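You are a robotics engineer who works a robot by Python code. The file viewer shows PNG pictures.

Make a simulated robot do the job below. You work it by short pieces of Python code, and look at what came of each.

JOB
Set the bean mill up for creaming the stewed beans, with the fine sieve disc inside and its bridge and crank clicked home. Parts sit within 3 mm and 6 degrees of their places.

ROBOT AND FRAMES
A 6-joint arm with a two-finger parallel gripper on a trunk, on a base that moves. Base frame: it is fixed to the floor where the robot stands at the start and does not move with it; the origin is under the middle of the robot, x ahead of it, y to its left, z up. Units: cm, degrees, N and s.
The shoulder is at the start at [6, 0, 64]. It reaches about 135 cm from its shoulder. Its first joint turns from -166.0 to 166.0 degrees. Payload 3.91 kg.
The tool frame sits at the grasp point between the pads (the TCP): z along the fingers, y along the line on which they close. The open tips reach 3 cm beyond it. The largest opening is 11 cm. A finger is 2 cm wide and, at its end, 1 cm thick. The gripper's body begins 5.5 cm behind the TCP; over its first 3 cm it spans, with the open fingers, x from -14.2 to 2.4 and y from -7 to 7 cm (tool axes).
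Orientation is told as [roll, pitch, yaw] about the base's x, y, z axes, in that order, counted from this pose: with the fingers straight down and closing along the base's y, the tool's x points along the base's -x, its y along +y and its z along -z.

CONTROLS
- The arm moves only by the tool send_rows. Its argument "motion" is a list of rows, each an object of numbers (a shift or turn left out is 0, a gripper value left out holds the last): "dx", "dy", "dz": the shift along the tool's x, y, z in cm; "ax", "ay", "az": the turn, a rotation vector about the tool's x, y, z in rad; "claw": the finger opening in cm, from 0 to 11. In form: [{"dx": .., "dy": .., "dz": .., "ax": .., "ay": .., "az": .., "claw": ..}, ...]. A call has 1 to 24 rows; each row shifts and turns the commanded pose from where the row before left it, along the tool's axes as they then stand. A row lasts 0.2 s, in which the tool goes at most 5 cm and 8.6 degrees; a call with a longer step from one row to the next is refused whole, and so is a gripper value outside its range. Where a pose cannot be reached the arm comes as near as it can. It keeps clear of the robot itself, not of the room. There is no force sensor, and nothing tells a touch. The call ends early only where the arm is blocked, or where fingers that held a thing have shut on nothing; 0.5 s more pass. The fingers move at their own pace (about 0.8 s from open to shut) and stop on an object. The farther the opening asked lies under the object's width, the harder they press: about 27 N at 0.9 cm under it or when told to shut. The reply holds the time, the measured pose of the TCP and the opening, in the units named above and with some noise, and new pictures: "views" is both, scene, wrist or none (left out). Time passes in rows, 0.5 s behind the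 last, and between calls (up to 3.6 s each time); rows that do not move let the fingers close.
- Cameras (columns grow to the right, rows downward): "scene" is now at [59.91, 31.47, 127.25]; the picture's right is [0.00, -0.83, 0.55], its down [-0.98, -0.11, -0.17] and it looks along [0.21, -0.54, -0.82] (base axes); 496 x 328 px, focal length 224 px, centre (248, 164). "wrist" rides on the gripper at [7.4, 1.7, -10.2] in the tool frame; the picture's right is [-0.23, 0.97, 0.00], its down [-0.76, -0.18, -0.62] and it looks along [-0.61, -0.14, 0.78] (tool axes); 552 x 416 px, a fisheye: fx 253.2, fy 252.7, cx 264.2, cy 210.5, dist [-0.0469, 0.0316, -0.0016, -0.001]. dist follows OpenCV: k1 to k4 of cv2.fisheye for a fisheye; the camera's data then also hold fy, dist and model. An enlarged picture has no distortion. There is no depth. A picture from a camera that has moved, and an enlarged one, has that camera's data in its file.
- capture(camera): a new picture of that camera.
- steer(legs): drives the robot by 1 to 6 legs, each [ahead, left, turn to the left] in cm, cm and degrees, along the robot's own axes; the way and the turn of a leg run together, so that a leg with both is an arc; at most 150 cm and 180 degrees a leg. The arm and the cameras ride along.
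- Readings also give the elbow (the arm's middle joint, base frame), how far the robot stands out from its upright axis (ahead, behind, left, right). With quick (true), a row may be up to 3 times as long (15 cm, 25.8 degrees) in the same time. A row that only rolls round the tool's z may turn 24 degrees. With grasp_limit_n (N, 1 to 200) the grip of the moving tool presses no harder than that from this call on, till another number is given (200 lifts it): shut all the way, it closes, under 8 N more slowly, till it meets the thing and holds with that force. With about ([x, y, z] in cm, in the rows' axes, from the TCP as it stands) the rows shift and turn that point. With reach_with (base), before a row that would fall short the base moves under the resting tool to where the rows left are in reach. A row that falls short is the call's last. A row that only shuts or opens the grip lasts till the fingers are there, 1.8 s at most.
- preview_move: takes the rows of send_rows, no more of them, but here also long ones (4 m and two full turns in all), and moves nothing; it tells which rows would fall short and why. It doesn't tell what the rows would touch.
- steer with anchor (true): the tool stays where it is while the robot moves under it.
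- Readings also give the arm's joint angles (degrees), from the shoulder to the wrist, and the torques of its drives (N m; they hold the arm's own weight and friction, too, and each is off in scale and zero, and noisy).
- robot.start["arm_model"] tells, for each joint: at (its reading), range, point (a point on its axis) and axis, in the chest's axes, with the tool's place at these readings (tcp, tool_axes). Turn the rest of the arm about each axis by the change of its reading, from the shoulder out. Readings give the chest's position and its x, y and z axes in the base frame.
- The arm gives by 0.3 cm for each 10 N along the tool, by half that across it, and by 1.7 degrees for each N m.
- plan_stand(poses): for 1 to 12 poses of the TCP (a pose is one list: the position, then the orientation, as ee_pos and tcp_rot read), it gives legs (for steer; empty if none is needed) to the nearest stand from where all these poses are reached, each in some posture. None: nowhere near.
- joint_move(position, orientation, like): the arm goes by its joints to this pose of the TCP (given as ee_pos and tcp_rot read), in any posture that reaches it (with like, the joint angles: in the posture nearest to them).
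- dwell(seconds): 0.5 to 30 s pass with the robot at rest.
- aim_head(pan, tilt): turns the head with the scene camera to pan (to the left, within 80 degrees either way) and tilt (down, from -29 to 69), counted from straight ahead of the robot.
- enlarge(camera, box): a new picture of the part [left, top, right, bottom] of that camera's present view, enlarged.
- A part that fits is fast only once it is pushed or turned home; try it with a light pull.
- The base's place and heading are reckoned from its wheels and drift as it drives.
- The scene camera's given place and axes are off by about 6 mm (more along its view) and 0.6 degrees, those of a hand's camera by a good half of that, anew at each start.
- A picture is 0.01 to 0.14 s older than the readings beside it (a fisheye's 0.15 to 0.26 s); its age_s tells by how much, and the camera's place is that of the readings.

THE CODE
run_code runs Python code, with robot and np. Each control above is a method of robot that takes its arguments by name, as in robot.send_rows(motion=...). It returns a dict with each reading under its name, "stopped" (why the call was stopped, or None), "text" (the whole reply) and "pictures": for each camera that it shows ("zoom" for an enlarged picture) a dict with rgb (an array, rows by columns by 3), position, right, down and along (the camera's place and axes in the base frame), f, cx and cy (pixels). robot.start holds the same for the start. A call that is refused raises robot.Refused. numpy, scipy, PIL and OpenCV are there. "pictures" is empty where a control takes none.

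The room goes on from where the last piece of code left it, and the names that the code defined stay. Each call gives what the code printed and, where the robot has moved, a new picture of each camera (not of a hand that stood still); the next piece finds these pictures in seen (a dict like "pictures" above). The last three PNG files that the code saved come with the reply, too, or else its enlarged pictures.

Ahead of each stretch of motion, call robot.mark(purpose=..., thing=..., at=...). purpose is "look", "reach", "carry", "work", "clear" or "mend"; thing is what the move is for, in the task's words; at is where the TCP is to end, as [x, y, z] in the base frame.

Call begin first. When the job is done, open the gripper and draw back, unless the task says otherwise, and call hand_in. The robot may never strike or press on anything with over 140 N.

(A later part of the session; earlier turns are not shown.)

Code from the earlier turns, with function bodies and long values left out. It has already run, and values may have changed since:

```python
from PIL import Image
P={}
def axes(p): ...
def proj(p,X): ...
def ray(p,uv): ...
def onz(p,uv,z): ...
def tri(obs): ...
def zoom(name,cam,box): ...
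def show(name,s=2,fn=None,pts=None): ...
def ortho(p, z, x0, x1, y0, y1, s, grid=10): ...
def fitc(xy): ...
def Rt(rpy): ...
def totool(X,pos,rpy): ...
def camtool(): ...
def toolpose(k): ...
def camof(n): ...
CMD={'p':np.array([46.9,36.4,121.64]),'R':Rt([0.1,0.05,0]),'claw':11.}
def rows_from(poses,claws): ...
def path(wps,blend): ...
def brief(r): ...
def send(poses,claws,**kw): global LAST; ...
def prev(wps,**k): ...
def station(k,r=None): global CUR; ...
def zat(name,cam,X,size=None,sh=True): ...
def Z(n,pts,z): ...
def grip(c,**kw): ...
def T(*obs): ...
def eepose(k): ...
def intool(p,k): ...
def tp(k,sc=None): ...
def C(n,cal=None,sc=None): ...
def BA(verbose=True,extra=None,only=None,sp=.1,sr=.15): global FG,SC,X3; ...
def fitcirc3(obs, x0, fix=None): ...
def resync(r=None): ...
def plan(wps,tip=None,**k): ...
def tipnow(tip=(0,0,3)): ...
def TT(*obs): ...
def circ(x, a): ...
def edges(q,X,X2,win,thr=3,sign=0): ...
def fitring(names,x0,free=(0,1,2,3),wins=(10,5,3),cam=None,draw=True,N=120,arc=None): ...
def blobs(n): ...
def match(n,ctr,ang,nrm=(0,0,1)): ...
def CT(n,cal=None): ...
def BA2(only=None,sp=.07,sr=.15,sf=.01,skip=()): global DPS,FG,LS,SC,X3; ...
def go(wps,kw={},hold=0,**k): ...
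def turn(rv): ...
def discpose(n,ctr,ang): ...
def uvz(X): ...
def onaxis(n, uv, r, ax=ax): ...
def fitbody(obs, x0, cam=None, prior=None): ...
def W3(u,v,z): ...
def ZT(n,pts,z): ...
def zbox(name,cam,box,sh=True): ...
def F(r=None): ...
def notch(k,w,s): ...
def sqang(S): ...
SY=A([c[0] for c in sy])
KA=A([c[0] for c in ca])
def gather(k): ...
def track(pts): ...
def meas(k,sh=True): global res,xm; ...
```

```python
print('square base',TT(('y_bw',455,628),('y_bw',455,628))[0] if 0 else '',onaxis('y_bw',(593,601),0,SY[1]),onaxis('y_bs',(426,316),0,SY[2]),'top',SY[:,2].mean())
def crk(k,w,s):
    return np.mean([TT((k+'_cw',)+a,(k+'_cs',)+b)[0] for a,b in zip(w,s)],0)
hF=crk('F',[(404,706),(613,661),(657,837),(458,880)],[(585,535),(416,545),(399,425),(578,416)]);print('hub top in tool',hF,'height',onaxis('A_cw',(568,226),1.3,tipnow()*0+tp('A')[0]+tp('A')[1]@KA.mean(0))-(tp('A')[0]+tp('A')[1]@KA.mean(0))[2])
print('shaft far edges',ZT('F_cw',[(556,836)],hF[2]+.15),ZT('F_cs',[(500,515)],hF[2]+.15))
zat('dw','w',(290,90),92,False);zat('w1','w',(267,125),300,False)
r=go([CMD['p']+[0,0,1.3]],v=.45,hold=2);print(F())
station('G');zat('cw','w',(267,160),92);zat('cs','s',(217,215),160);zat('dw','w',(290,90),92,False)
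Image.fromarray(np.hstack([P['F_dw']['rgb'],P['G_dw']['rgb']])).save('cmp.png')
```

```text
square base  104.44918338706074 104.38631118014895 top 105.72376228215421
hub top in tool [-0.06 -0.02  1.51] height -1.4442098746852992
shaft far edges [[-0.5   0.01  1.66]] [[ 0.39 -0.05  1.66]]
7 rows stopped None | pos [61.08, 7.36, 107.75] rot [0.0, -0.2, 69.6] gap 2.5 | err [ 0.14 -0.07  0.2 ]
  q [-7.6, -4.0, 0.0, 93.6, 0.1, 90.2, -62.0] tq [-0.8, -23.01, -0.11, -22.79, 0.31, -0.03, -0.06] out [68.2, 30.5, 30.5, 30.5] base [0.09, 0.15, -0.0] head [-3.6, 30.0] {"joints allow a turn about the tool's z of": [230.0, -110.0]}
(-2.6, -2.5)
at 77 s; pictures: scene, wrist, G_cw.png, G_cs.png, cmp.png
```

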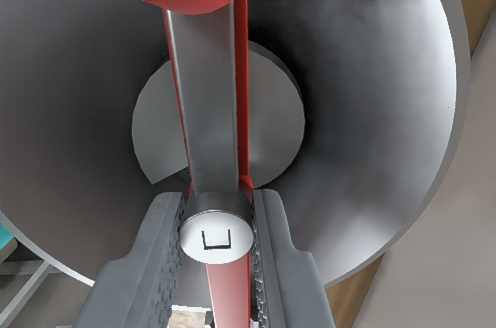

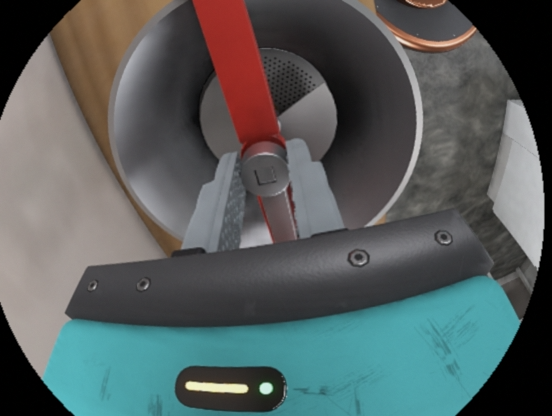

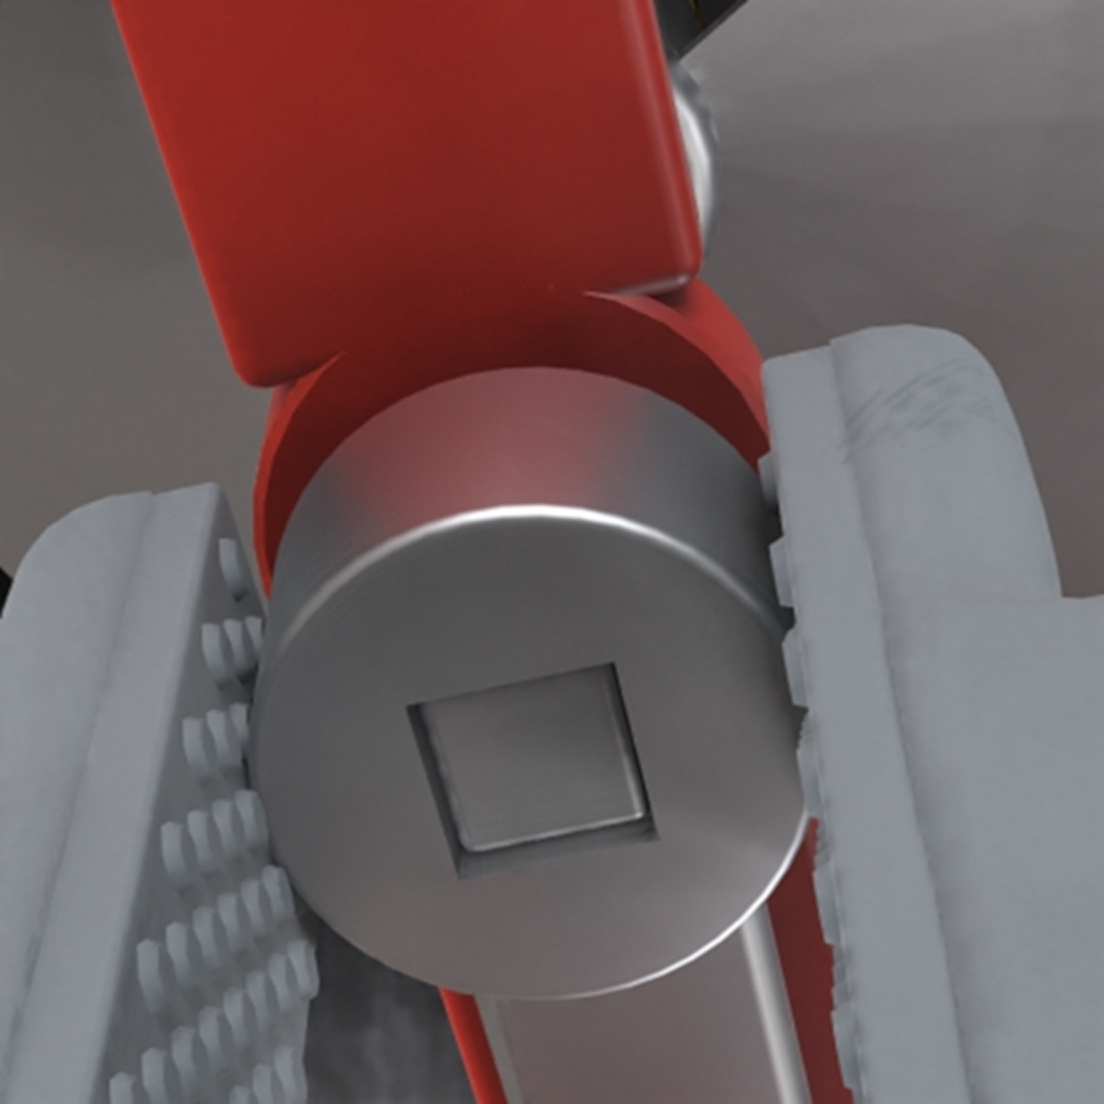

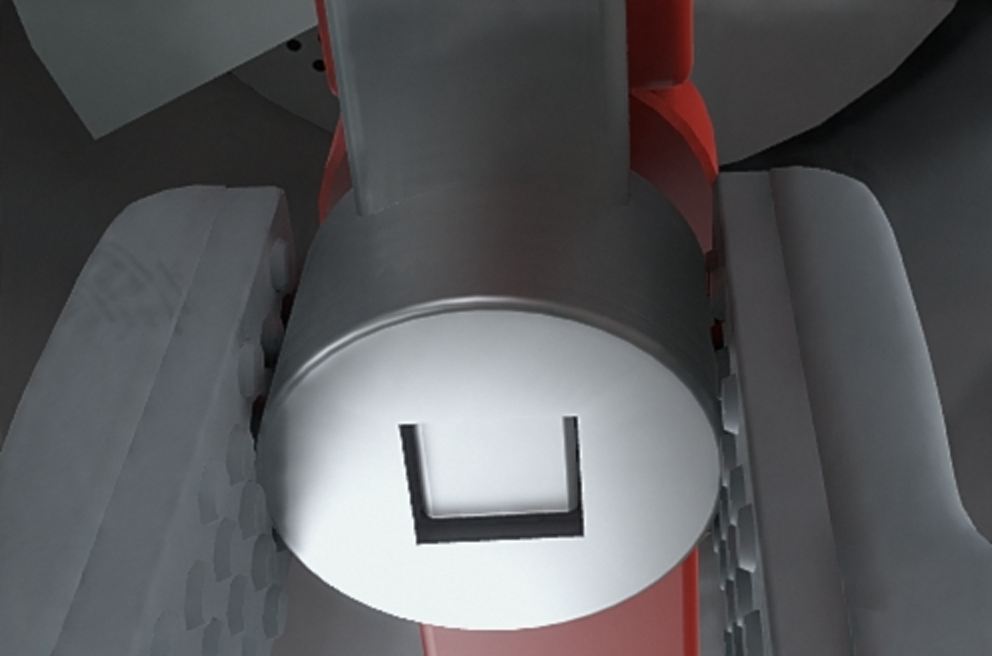

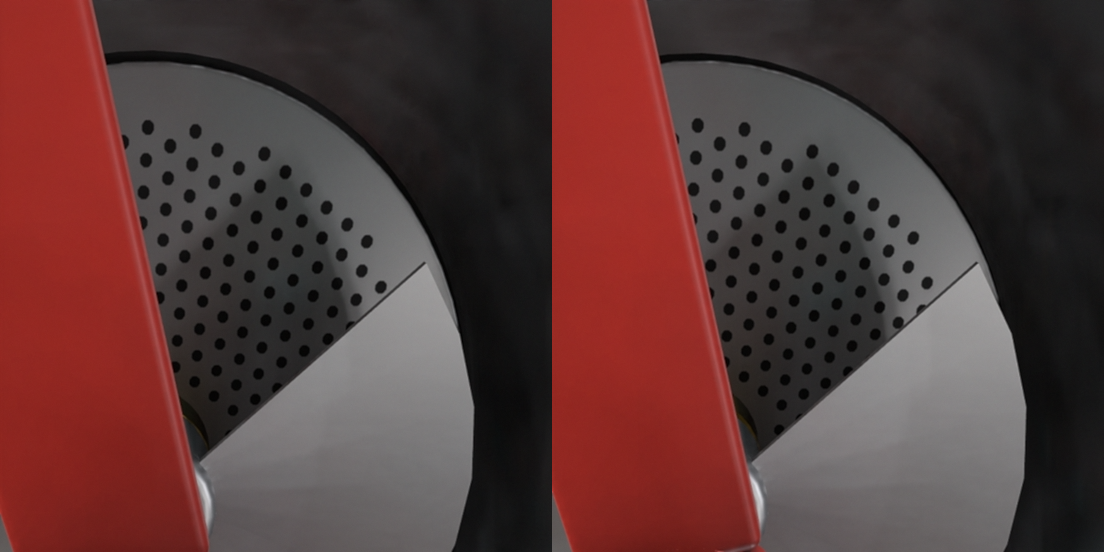

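```python
r=go([CMD['p']+[.03,0,-.7]],v=.3,hold=2);print(F())
meas('H')
X,_=discpose('H_dw',(61.08,7.42,95.35),-8)
X,_=discpose('F_dw',(61.08,7.42,95.35),-8)
Image.fromarray(np.hstack([P['y_dw']['rgb'],P['H_dw']['rgb']])).save('cmp.png')
```

```text
6 rows stopped None | pos [61.01, 7.46, 107.33] rot [0.1, 0.0, 69.6] gap 2.5 | err [0.04 0.03 0.48]
  q [-7.6, -3.8, 0.0, 93.9, 0.1, 90.0, -62.0] tq [-0.84, -17.48, -0.15, -19.23, 0.13, -0.63, -0.03] out [68.3, 30.5, 30.5, 30.5] base [0.09, 0.15, -0.0] head [-3.6, 30.0] {"joints allow a turn about the tool's z of": [230.0, -110.0]}
(7.5, 3.9)
H_dw 78 76 [ 0.5   0.1  -0.05] 0.0031
model [10.723, 10.208, 61.084, 7.494, 95.276, -8.1, 61.075, 7.486, 105.593, 70.143, 0.439] med 0.34281642690364345
y [-0.15  0.   -0.14 -0.26  0.2   0.06] shaft top in tool [0.032, 0.042, -0.358] rpy [ 0.01  0.31 71.26]
B [-0.06  0.09 -0.15 -0.2   0.33 -0.06] shaft top in tool [-0.062, 0.04, 6.055] rpy [ 0.35  0.3  70.54]
C [ 0.04 -0.02 -0.02 -0.02  0.41  0.05] shaft top in tool [-0.06, 0.146, 3.866] rpy [ 0.48 -0.04 69.55]
D [-0.   -0.02 -0.13  0.08  0.31  0.06] shaft top in tool [-0.082, 0.029, 3.368] rpy [ 0.42 -0.07 69.56]
E [-0.11 -0.06 -0.03  0.16  0.11 -0.06] shaft top in tool [-0.154, -0.061, 2.504] rpy [ 0.16 -0.21 69.54]
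H [ 0.06 -0.04 -0.09  0.12  0.17 -0.33] shaft top in tool [-0.058, 0.013, 1.65] rpy [ 0.3  -0.05 69.27]
socket mouth [ 61.1    7.49 104.  ] shaft [ 61.07   7.49 105.59] diff [-0.024, -0.004, 1.592] yaw (np.float64(69.82086621318854), np.float64(70.2224514266587)) (7.5, 3.9)
H_dw 78 76 [ 0.    0.05 -0.05] 0.0031
   [61.03  7.48 95.38] [-0.69 -0.37 -8.05] in tool [-0.03 -0.03 11.95] [-0.59  0.6 ]
F_dw 81 79 [ 0.  -0.  -0.2] 0.0046
   [61.11  7.61 95.34] [-0.12 -0.27 -8.02] in tool [-0.05  0.   11.99] [-0.46 -0.01]
at 78 s; pictures: scene, wrist, H_cw.png, H_cs.png, cmp.png
```

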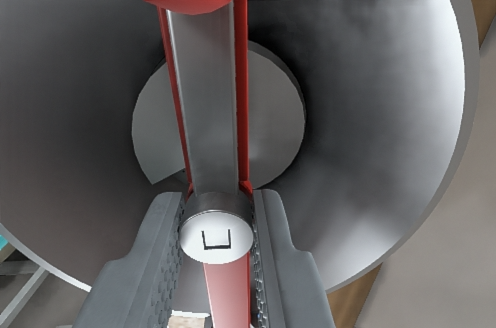

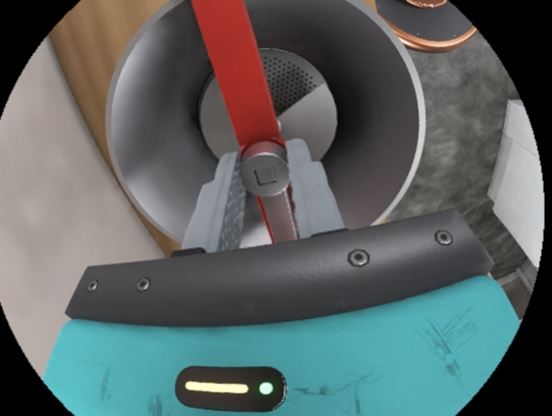

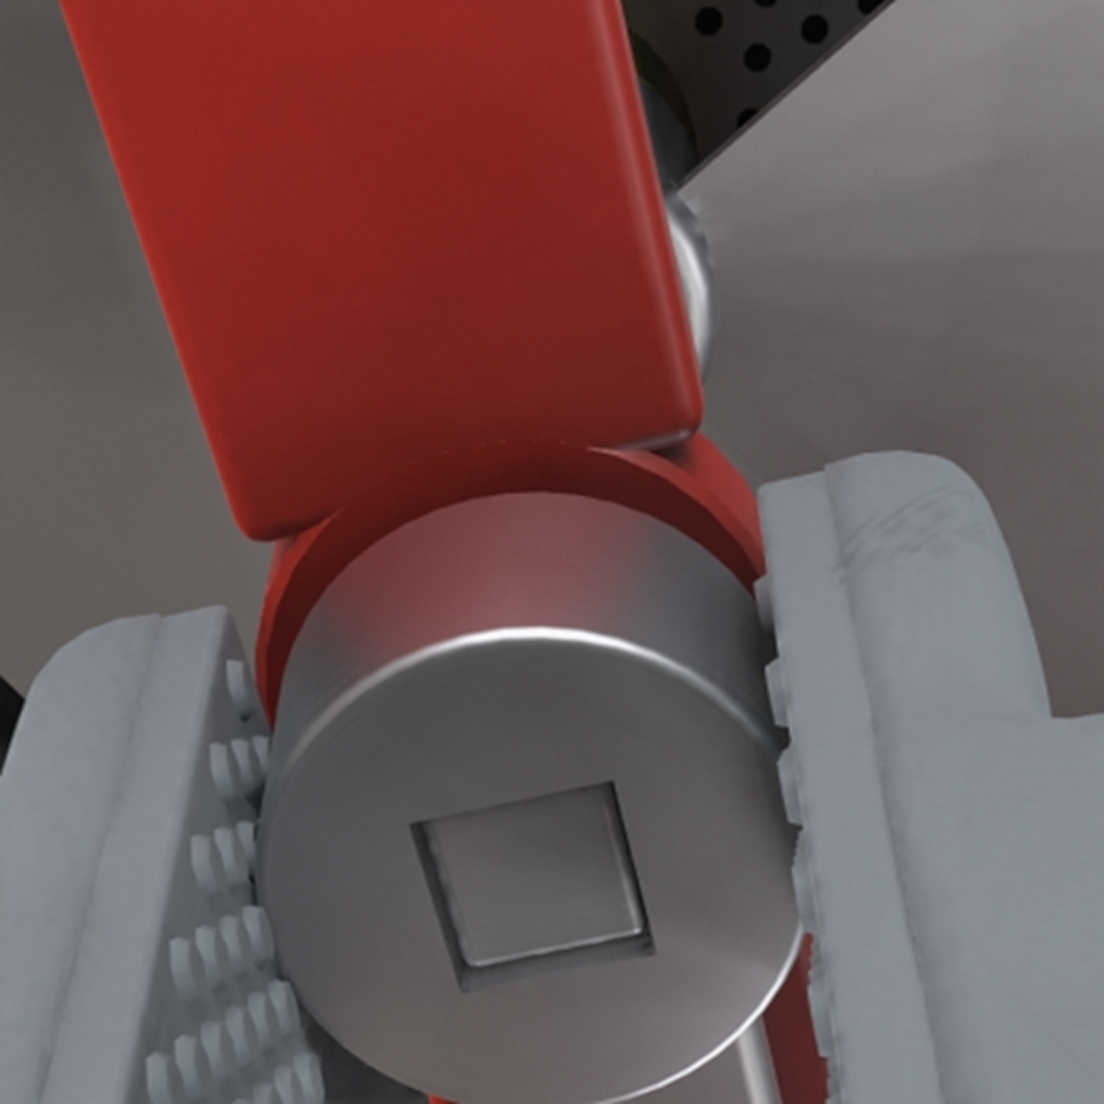

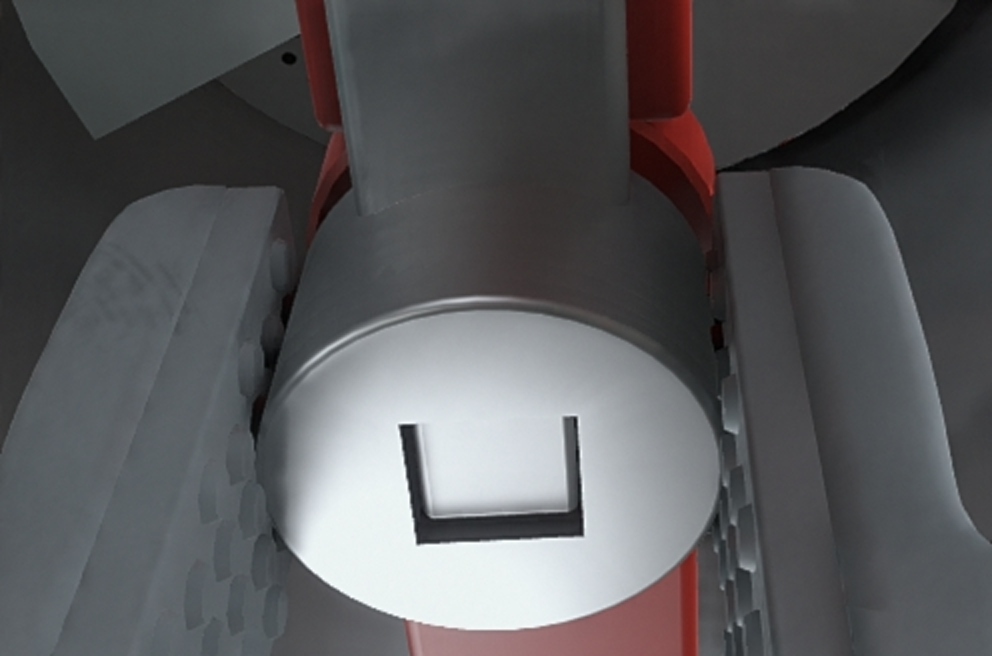

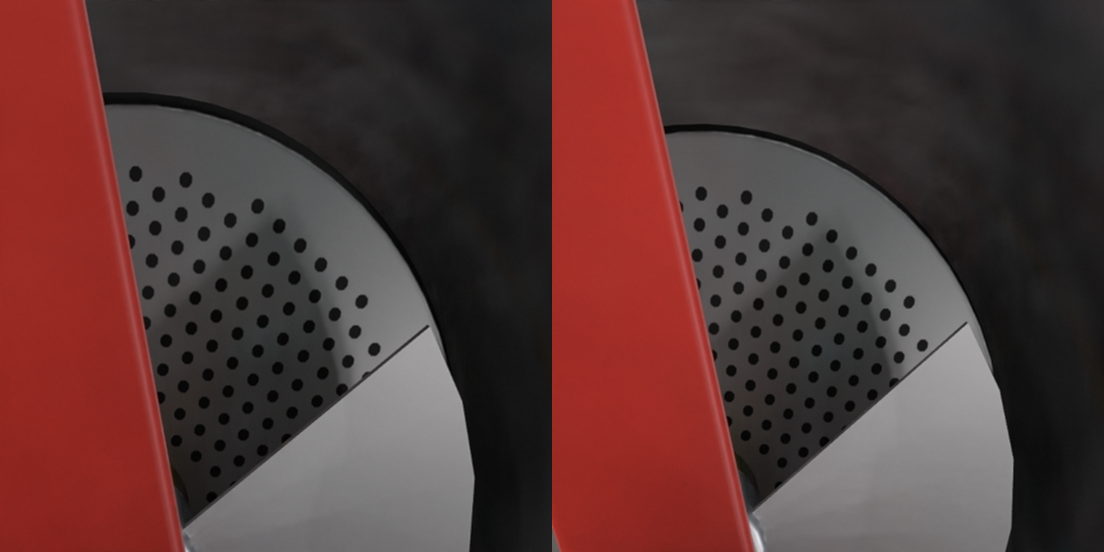

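```python
robot.mark(purpose='clear',thing='crank',at=[50,11.5,123])
p0=CMD['p'].copy();R=CMD['R']
pre=[(p0+[0,0,.15],R),(p0+[0,0,.3],R),(p0+[0,0,.45],R)]
CMD['p']=pre[-1][0]
poses,claws=plan([(p0[0],p0[1],117),(50,11.5,123)],blend=5,v=3.6)
CMD['p']=p0
r=send(pre+poses+[poses[-1]],[3.0,4.6,6.0]+claws+[None])
station('I')
zat('all','w',(61.07,7.45,102),200);zat('all2','s',(61.07,7.45,102),400);zat('hub','w',(61.07,7.45,100),92)
```

```text
12 rows stopped None | pos [49.86, 11.51, 123.21] rot [-0.1, 0.2, 69.6] gap 6.03 | err [-0.14  0.01  0.21]
  q [-14.8, -10.1, 0.0, 82.7, -0.1, 107.3, -54.9] tq [-1.19, -13.61, -0.06, -19.59, 0.09, 0.0, -0.02] out [57.0, 30.5, 30.5, 30.5] base [0.09, 0.15, -0.0] head [-3.6, 30.0] {"joints allow a turn about the tool's z of": [200.0, -90.0]}
at 81 s; pictures: scene, wrist, I_all.png, I_all2.png, I_hub.png
```

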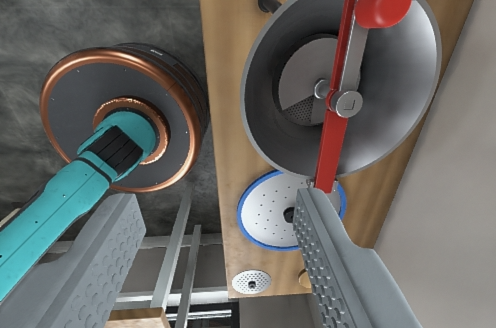

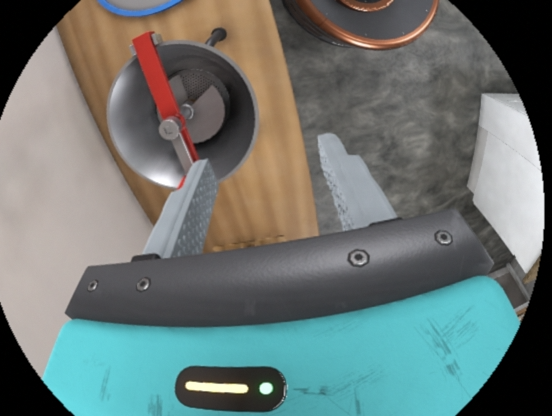

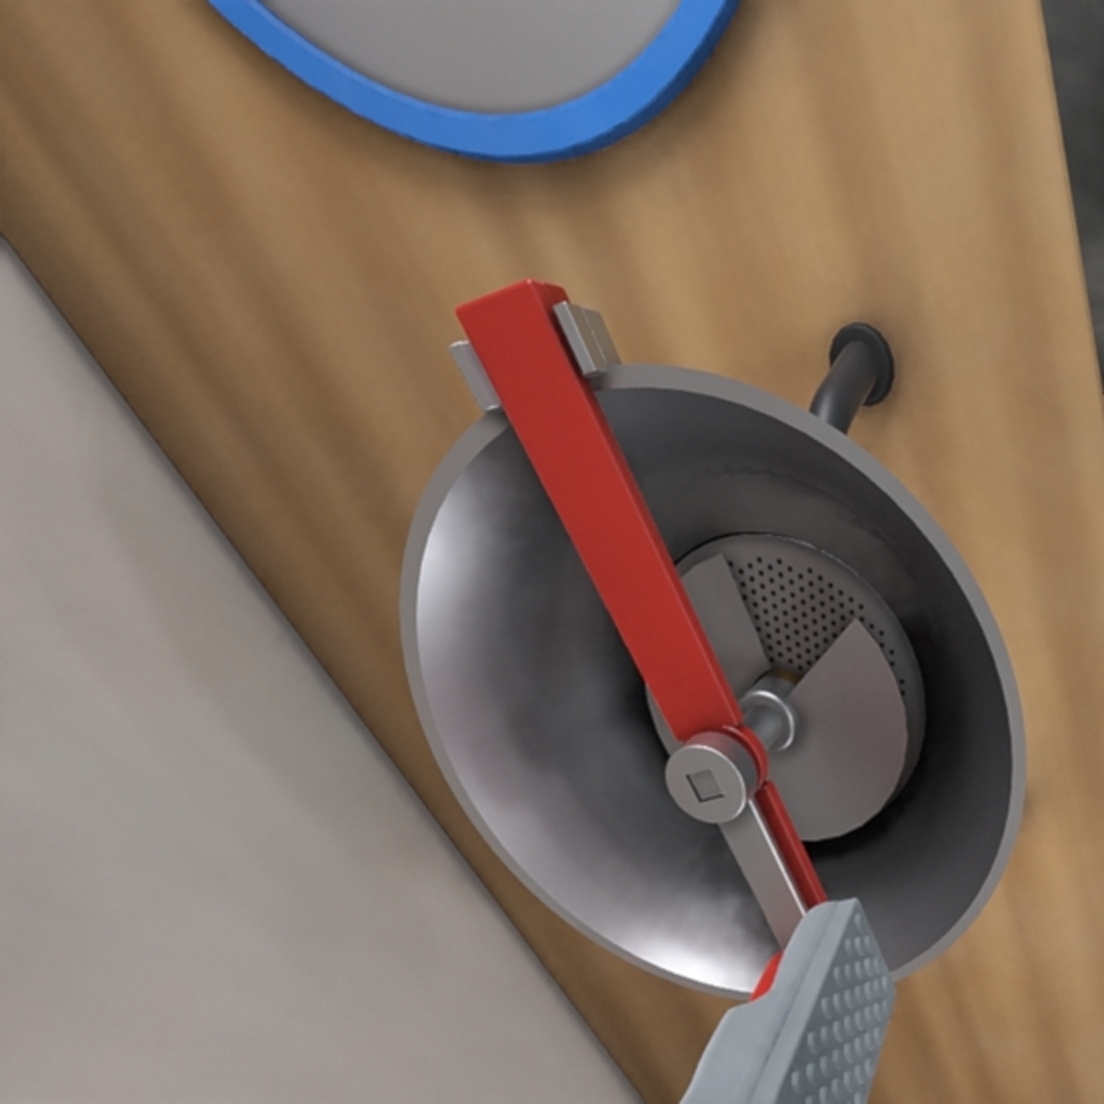

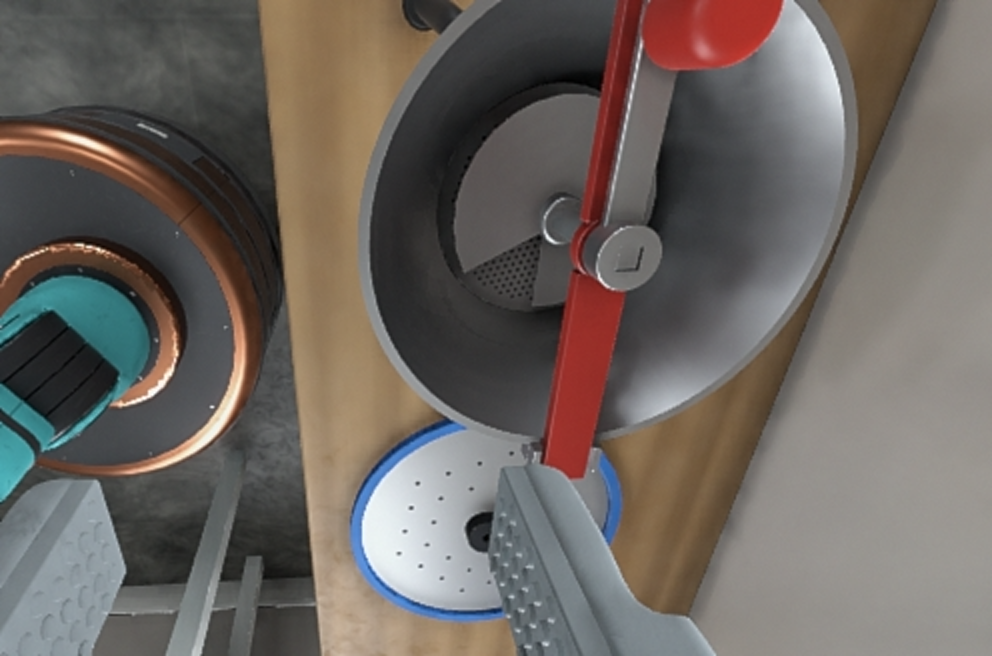

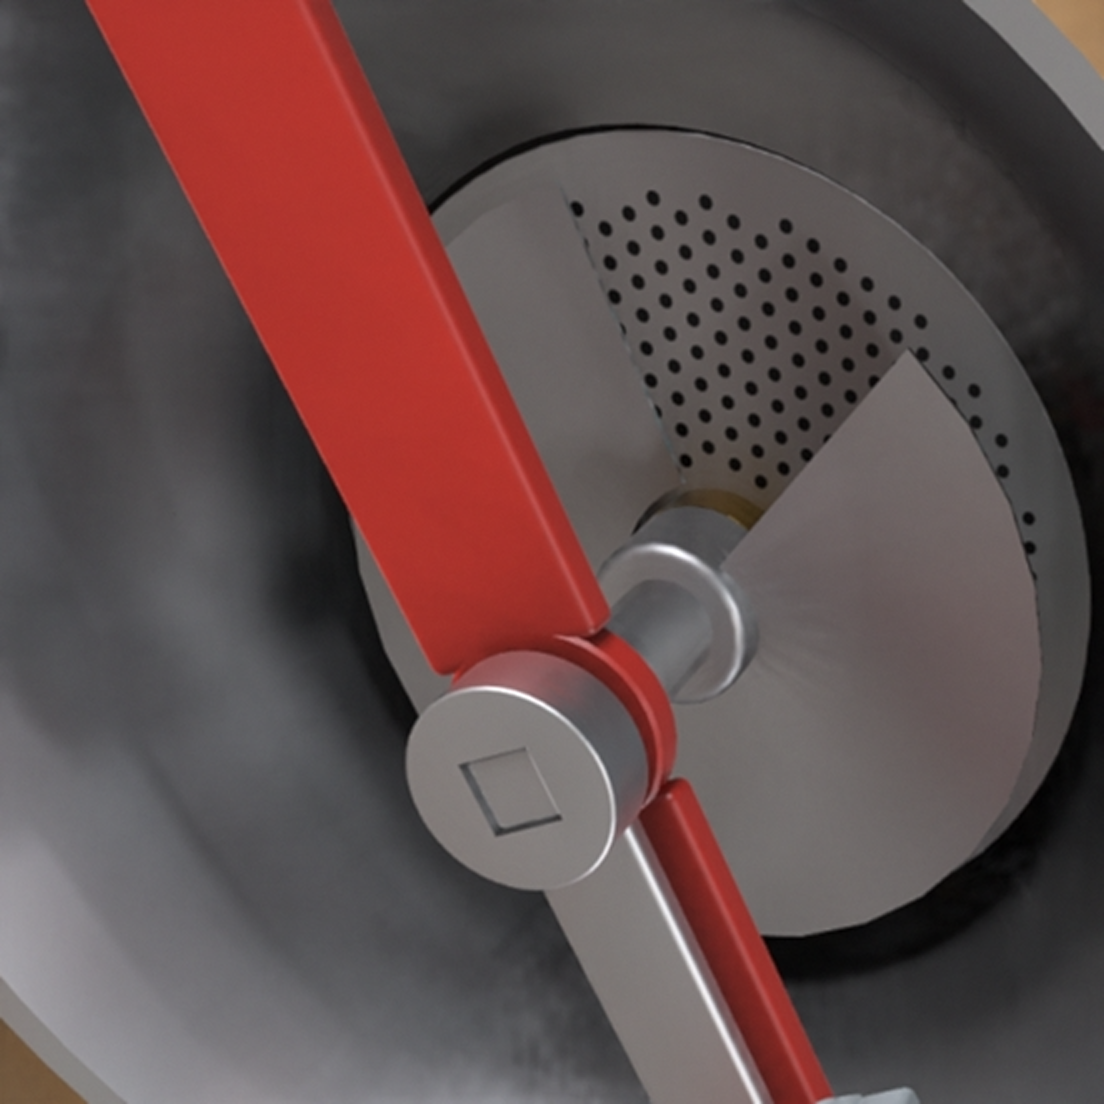

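```python
xo=fitring(['I_all','I_all2'],[61.08,7.42,103.05,10.75],wins=(3,2,2),draw=False,N=240)
X,_=discpose('I_hub',(61.08,7.42,95.35),-8)
print('crank hub top',T(('I_hub',511,791),('I_all2',629,258)))
print('blade hi/lo',T(('I_hub',909,348),('I_all2',464,274)),T(('I_hub',563,187),('I_all2',531,307)))
print('bridge end far corner',T(('I_all',455,311),('I_all2',584,478)))
print('bridge edges',uvz(Z('I_all',[(455,311),(529,282),(675,738),(733,722)],103.85)),'rim',uvz(xo[:3]))
print('blue lid knob',onz(C('I_all2'),[(243,269)],88.1),X3['lid'])
zat('seat1','w',W3(55,38.8,103.5),92)
```

```text
ring [61.207, 7.459, 102.925, 10.777] tilt [0. 0.] n 347 med 0.26
I_hub 94 86 [ 0.   -0.   -0.05] 0.0033
   [61.15  7.47 95.28] [ 0.12 -0.17 -8.03] in tool [ -0.25 -11.94  27.95] [0.35 0.04]
crank hub top (array([ 61.22,   7.5 , 105.66]), [0.04, 0.04])
blade hi/lo (array([55.54,  6.69, 98.63]), [0.07, 0.07]) (array([59.07,  2.34, 96.01]), [0.05, 0.05])
bridge end far corner (array([ 58.16,  -4.7 , 103.69]), [0.08, 0.08])
bridge edges [[ 56.16  15.22 103.85]
 [ 53.92  15.23 103.85]
 [ 56.18  26.4  103.85]
 [ 53.97  26.4  103.85]] rim [[ 55.11  27.66 102.93]]
blue lid knob [[ 51.8  -22.86  88.1 ]] [ 51.94 -23.9   87.63]
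at 81 s; pictures: I_seat1.png
```

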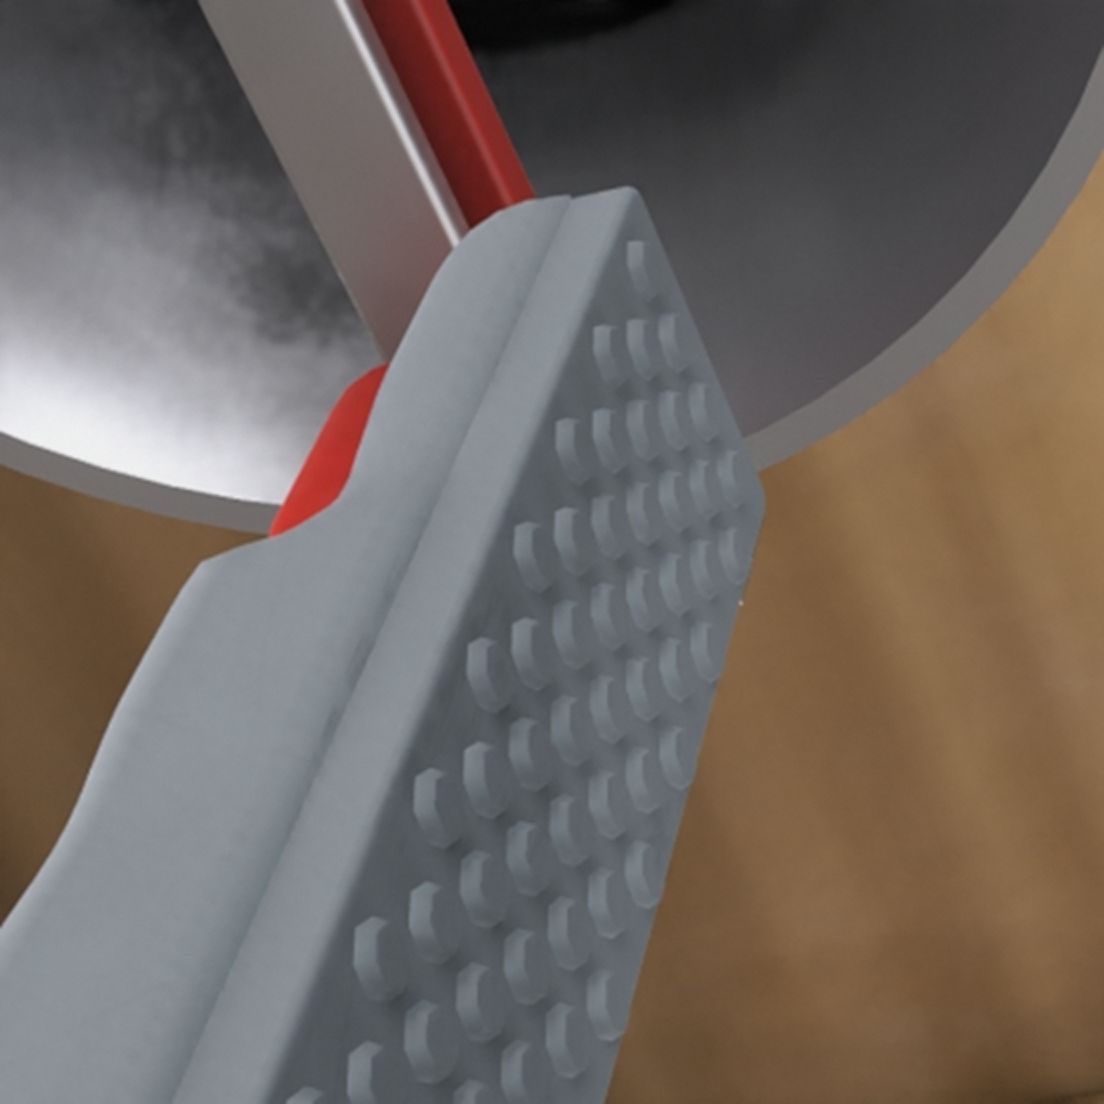

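Request:
hand_in()

```text
Handed in.
```

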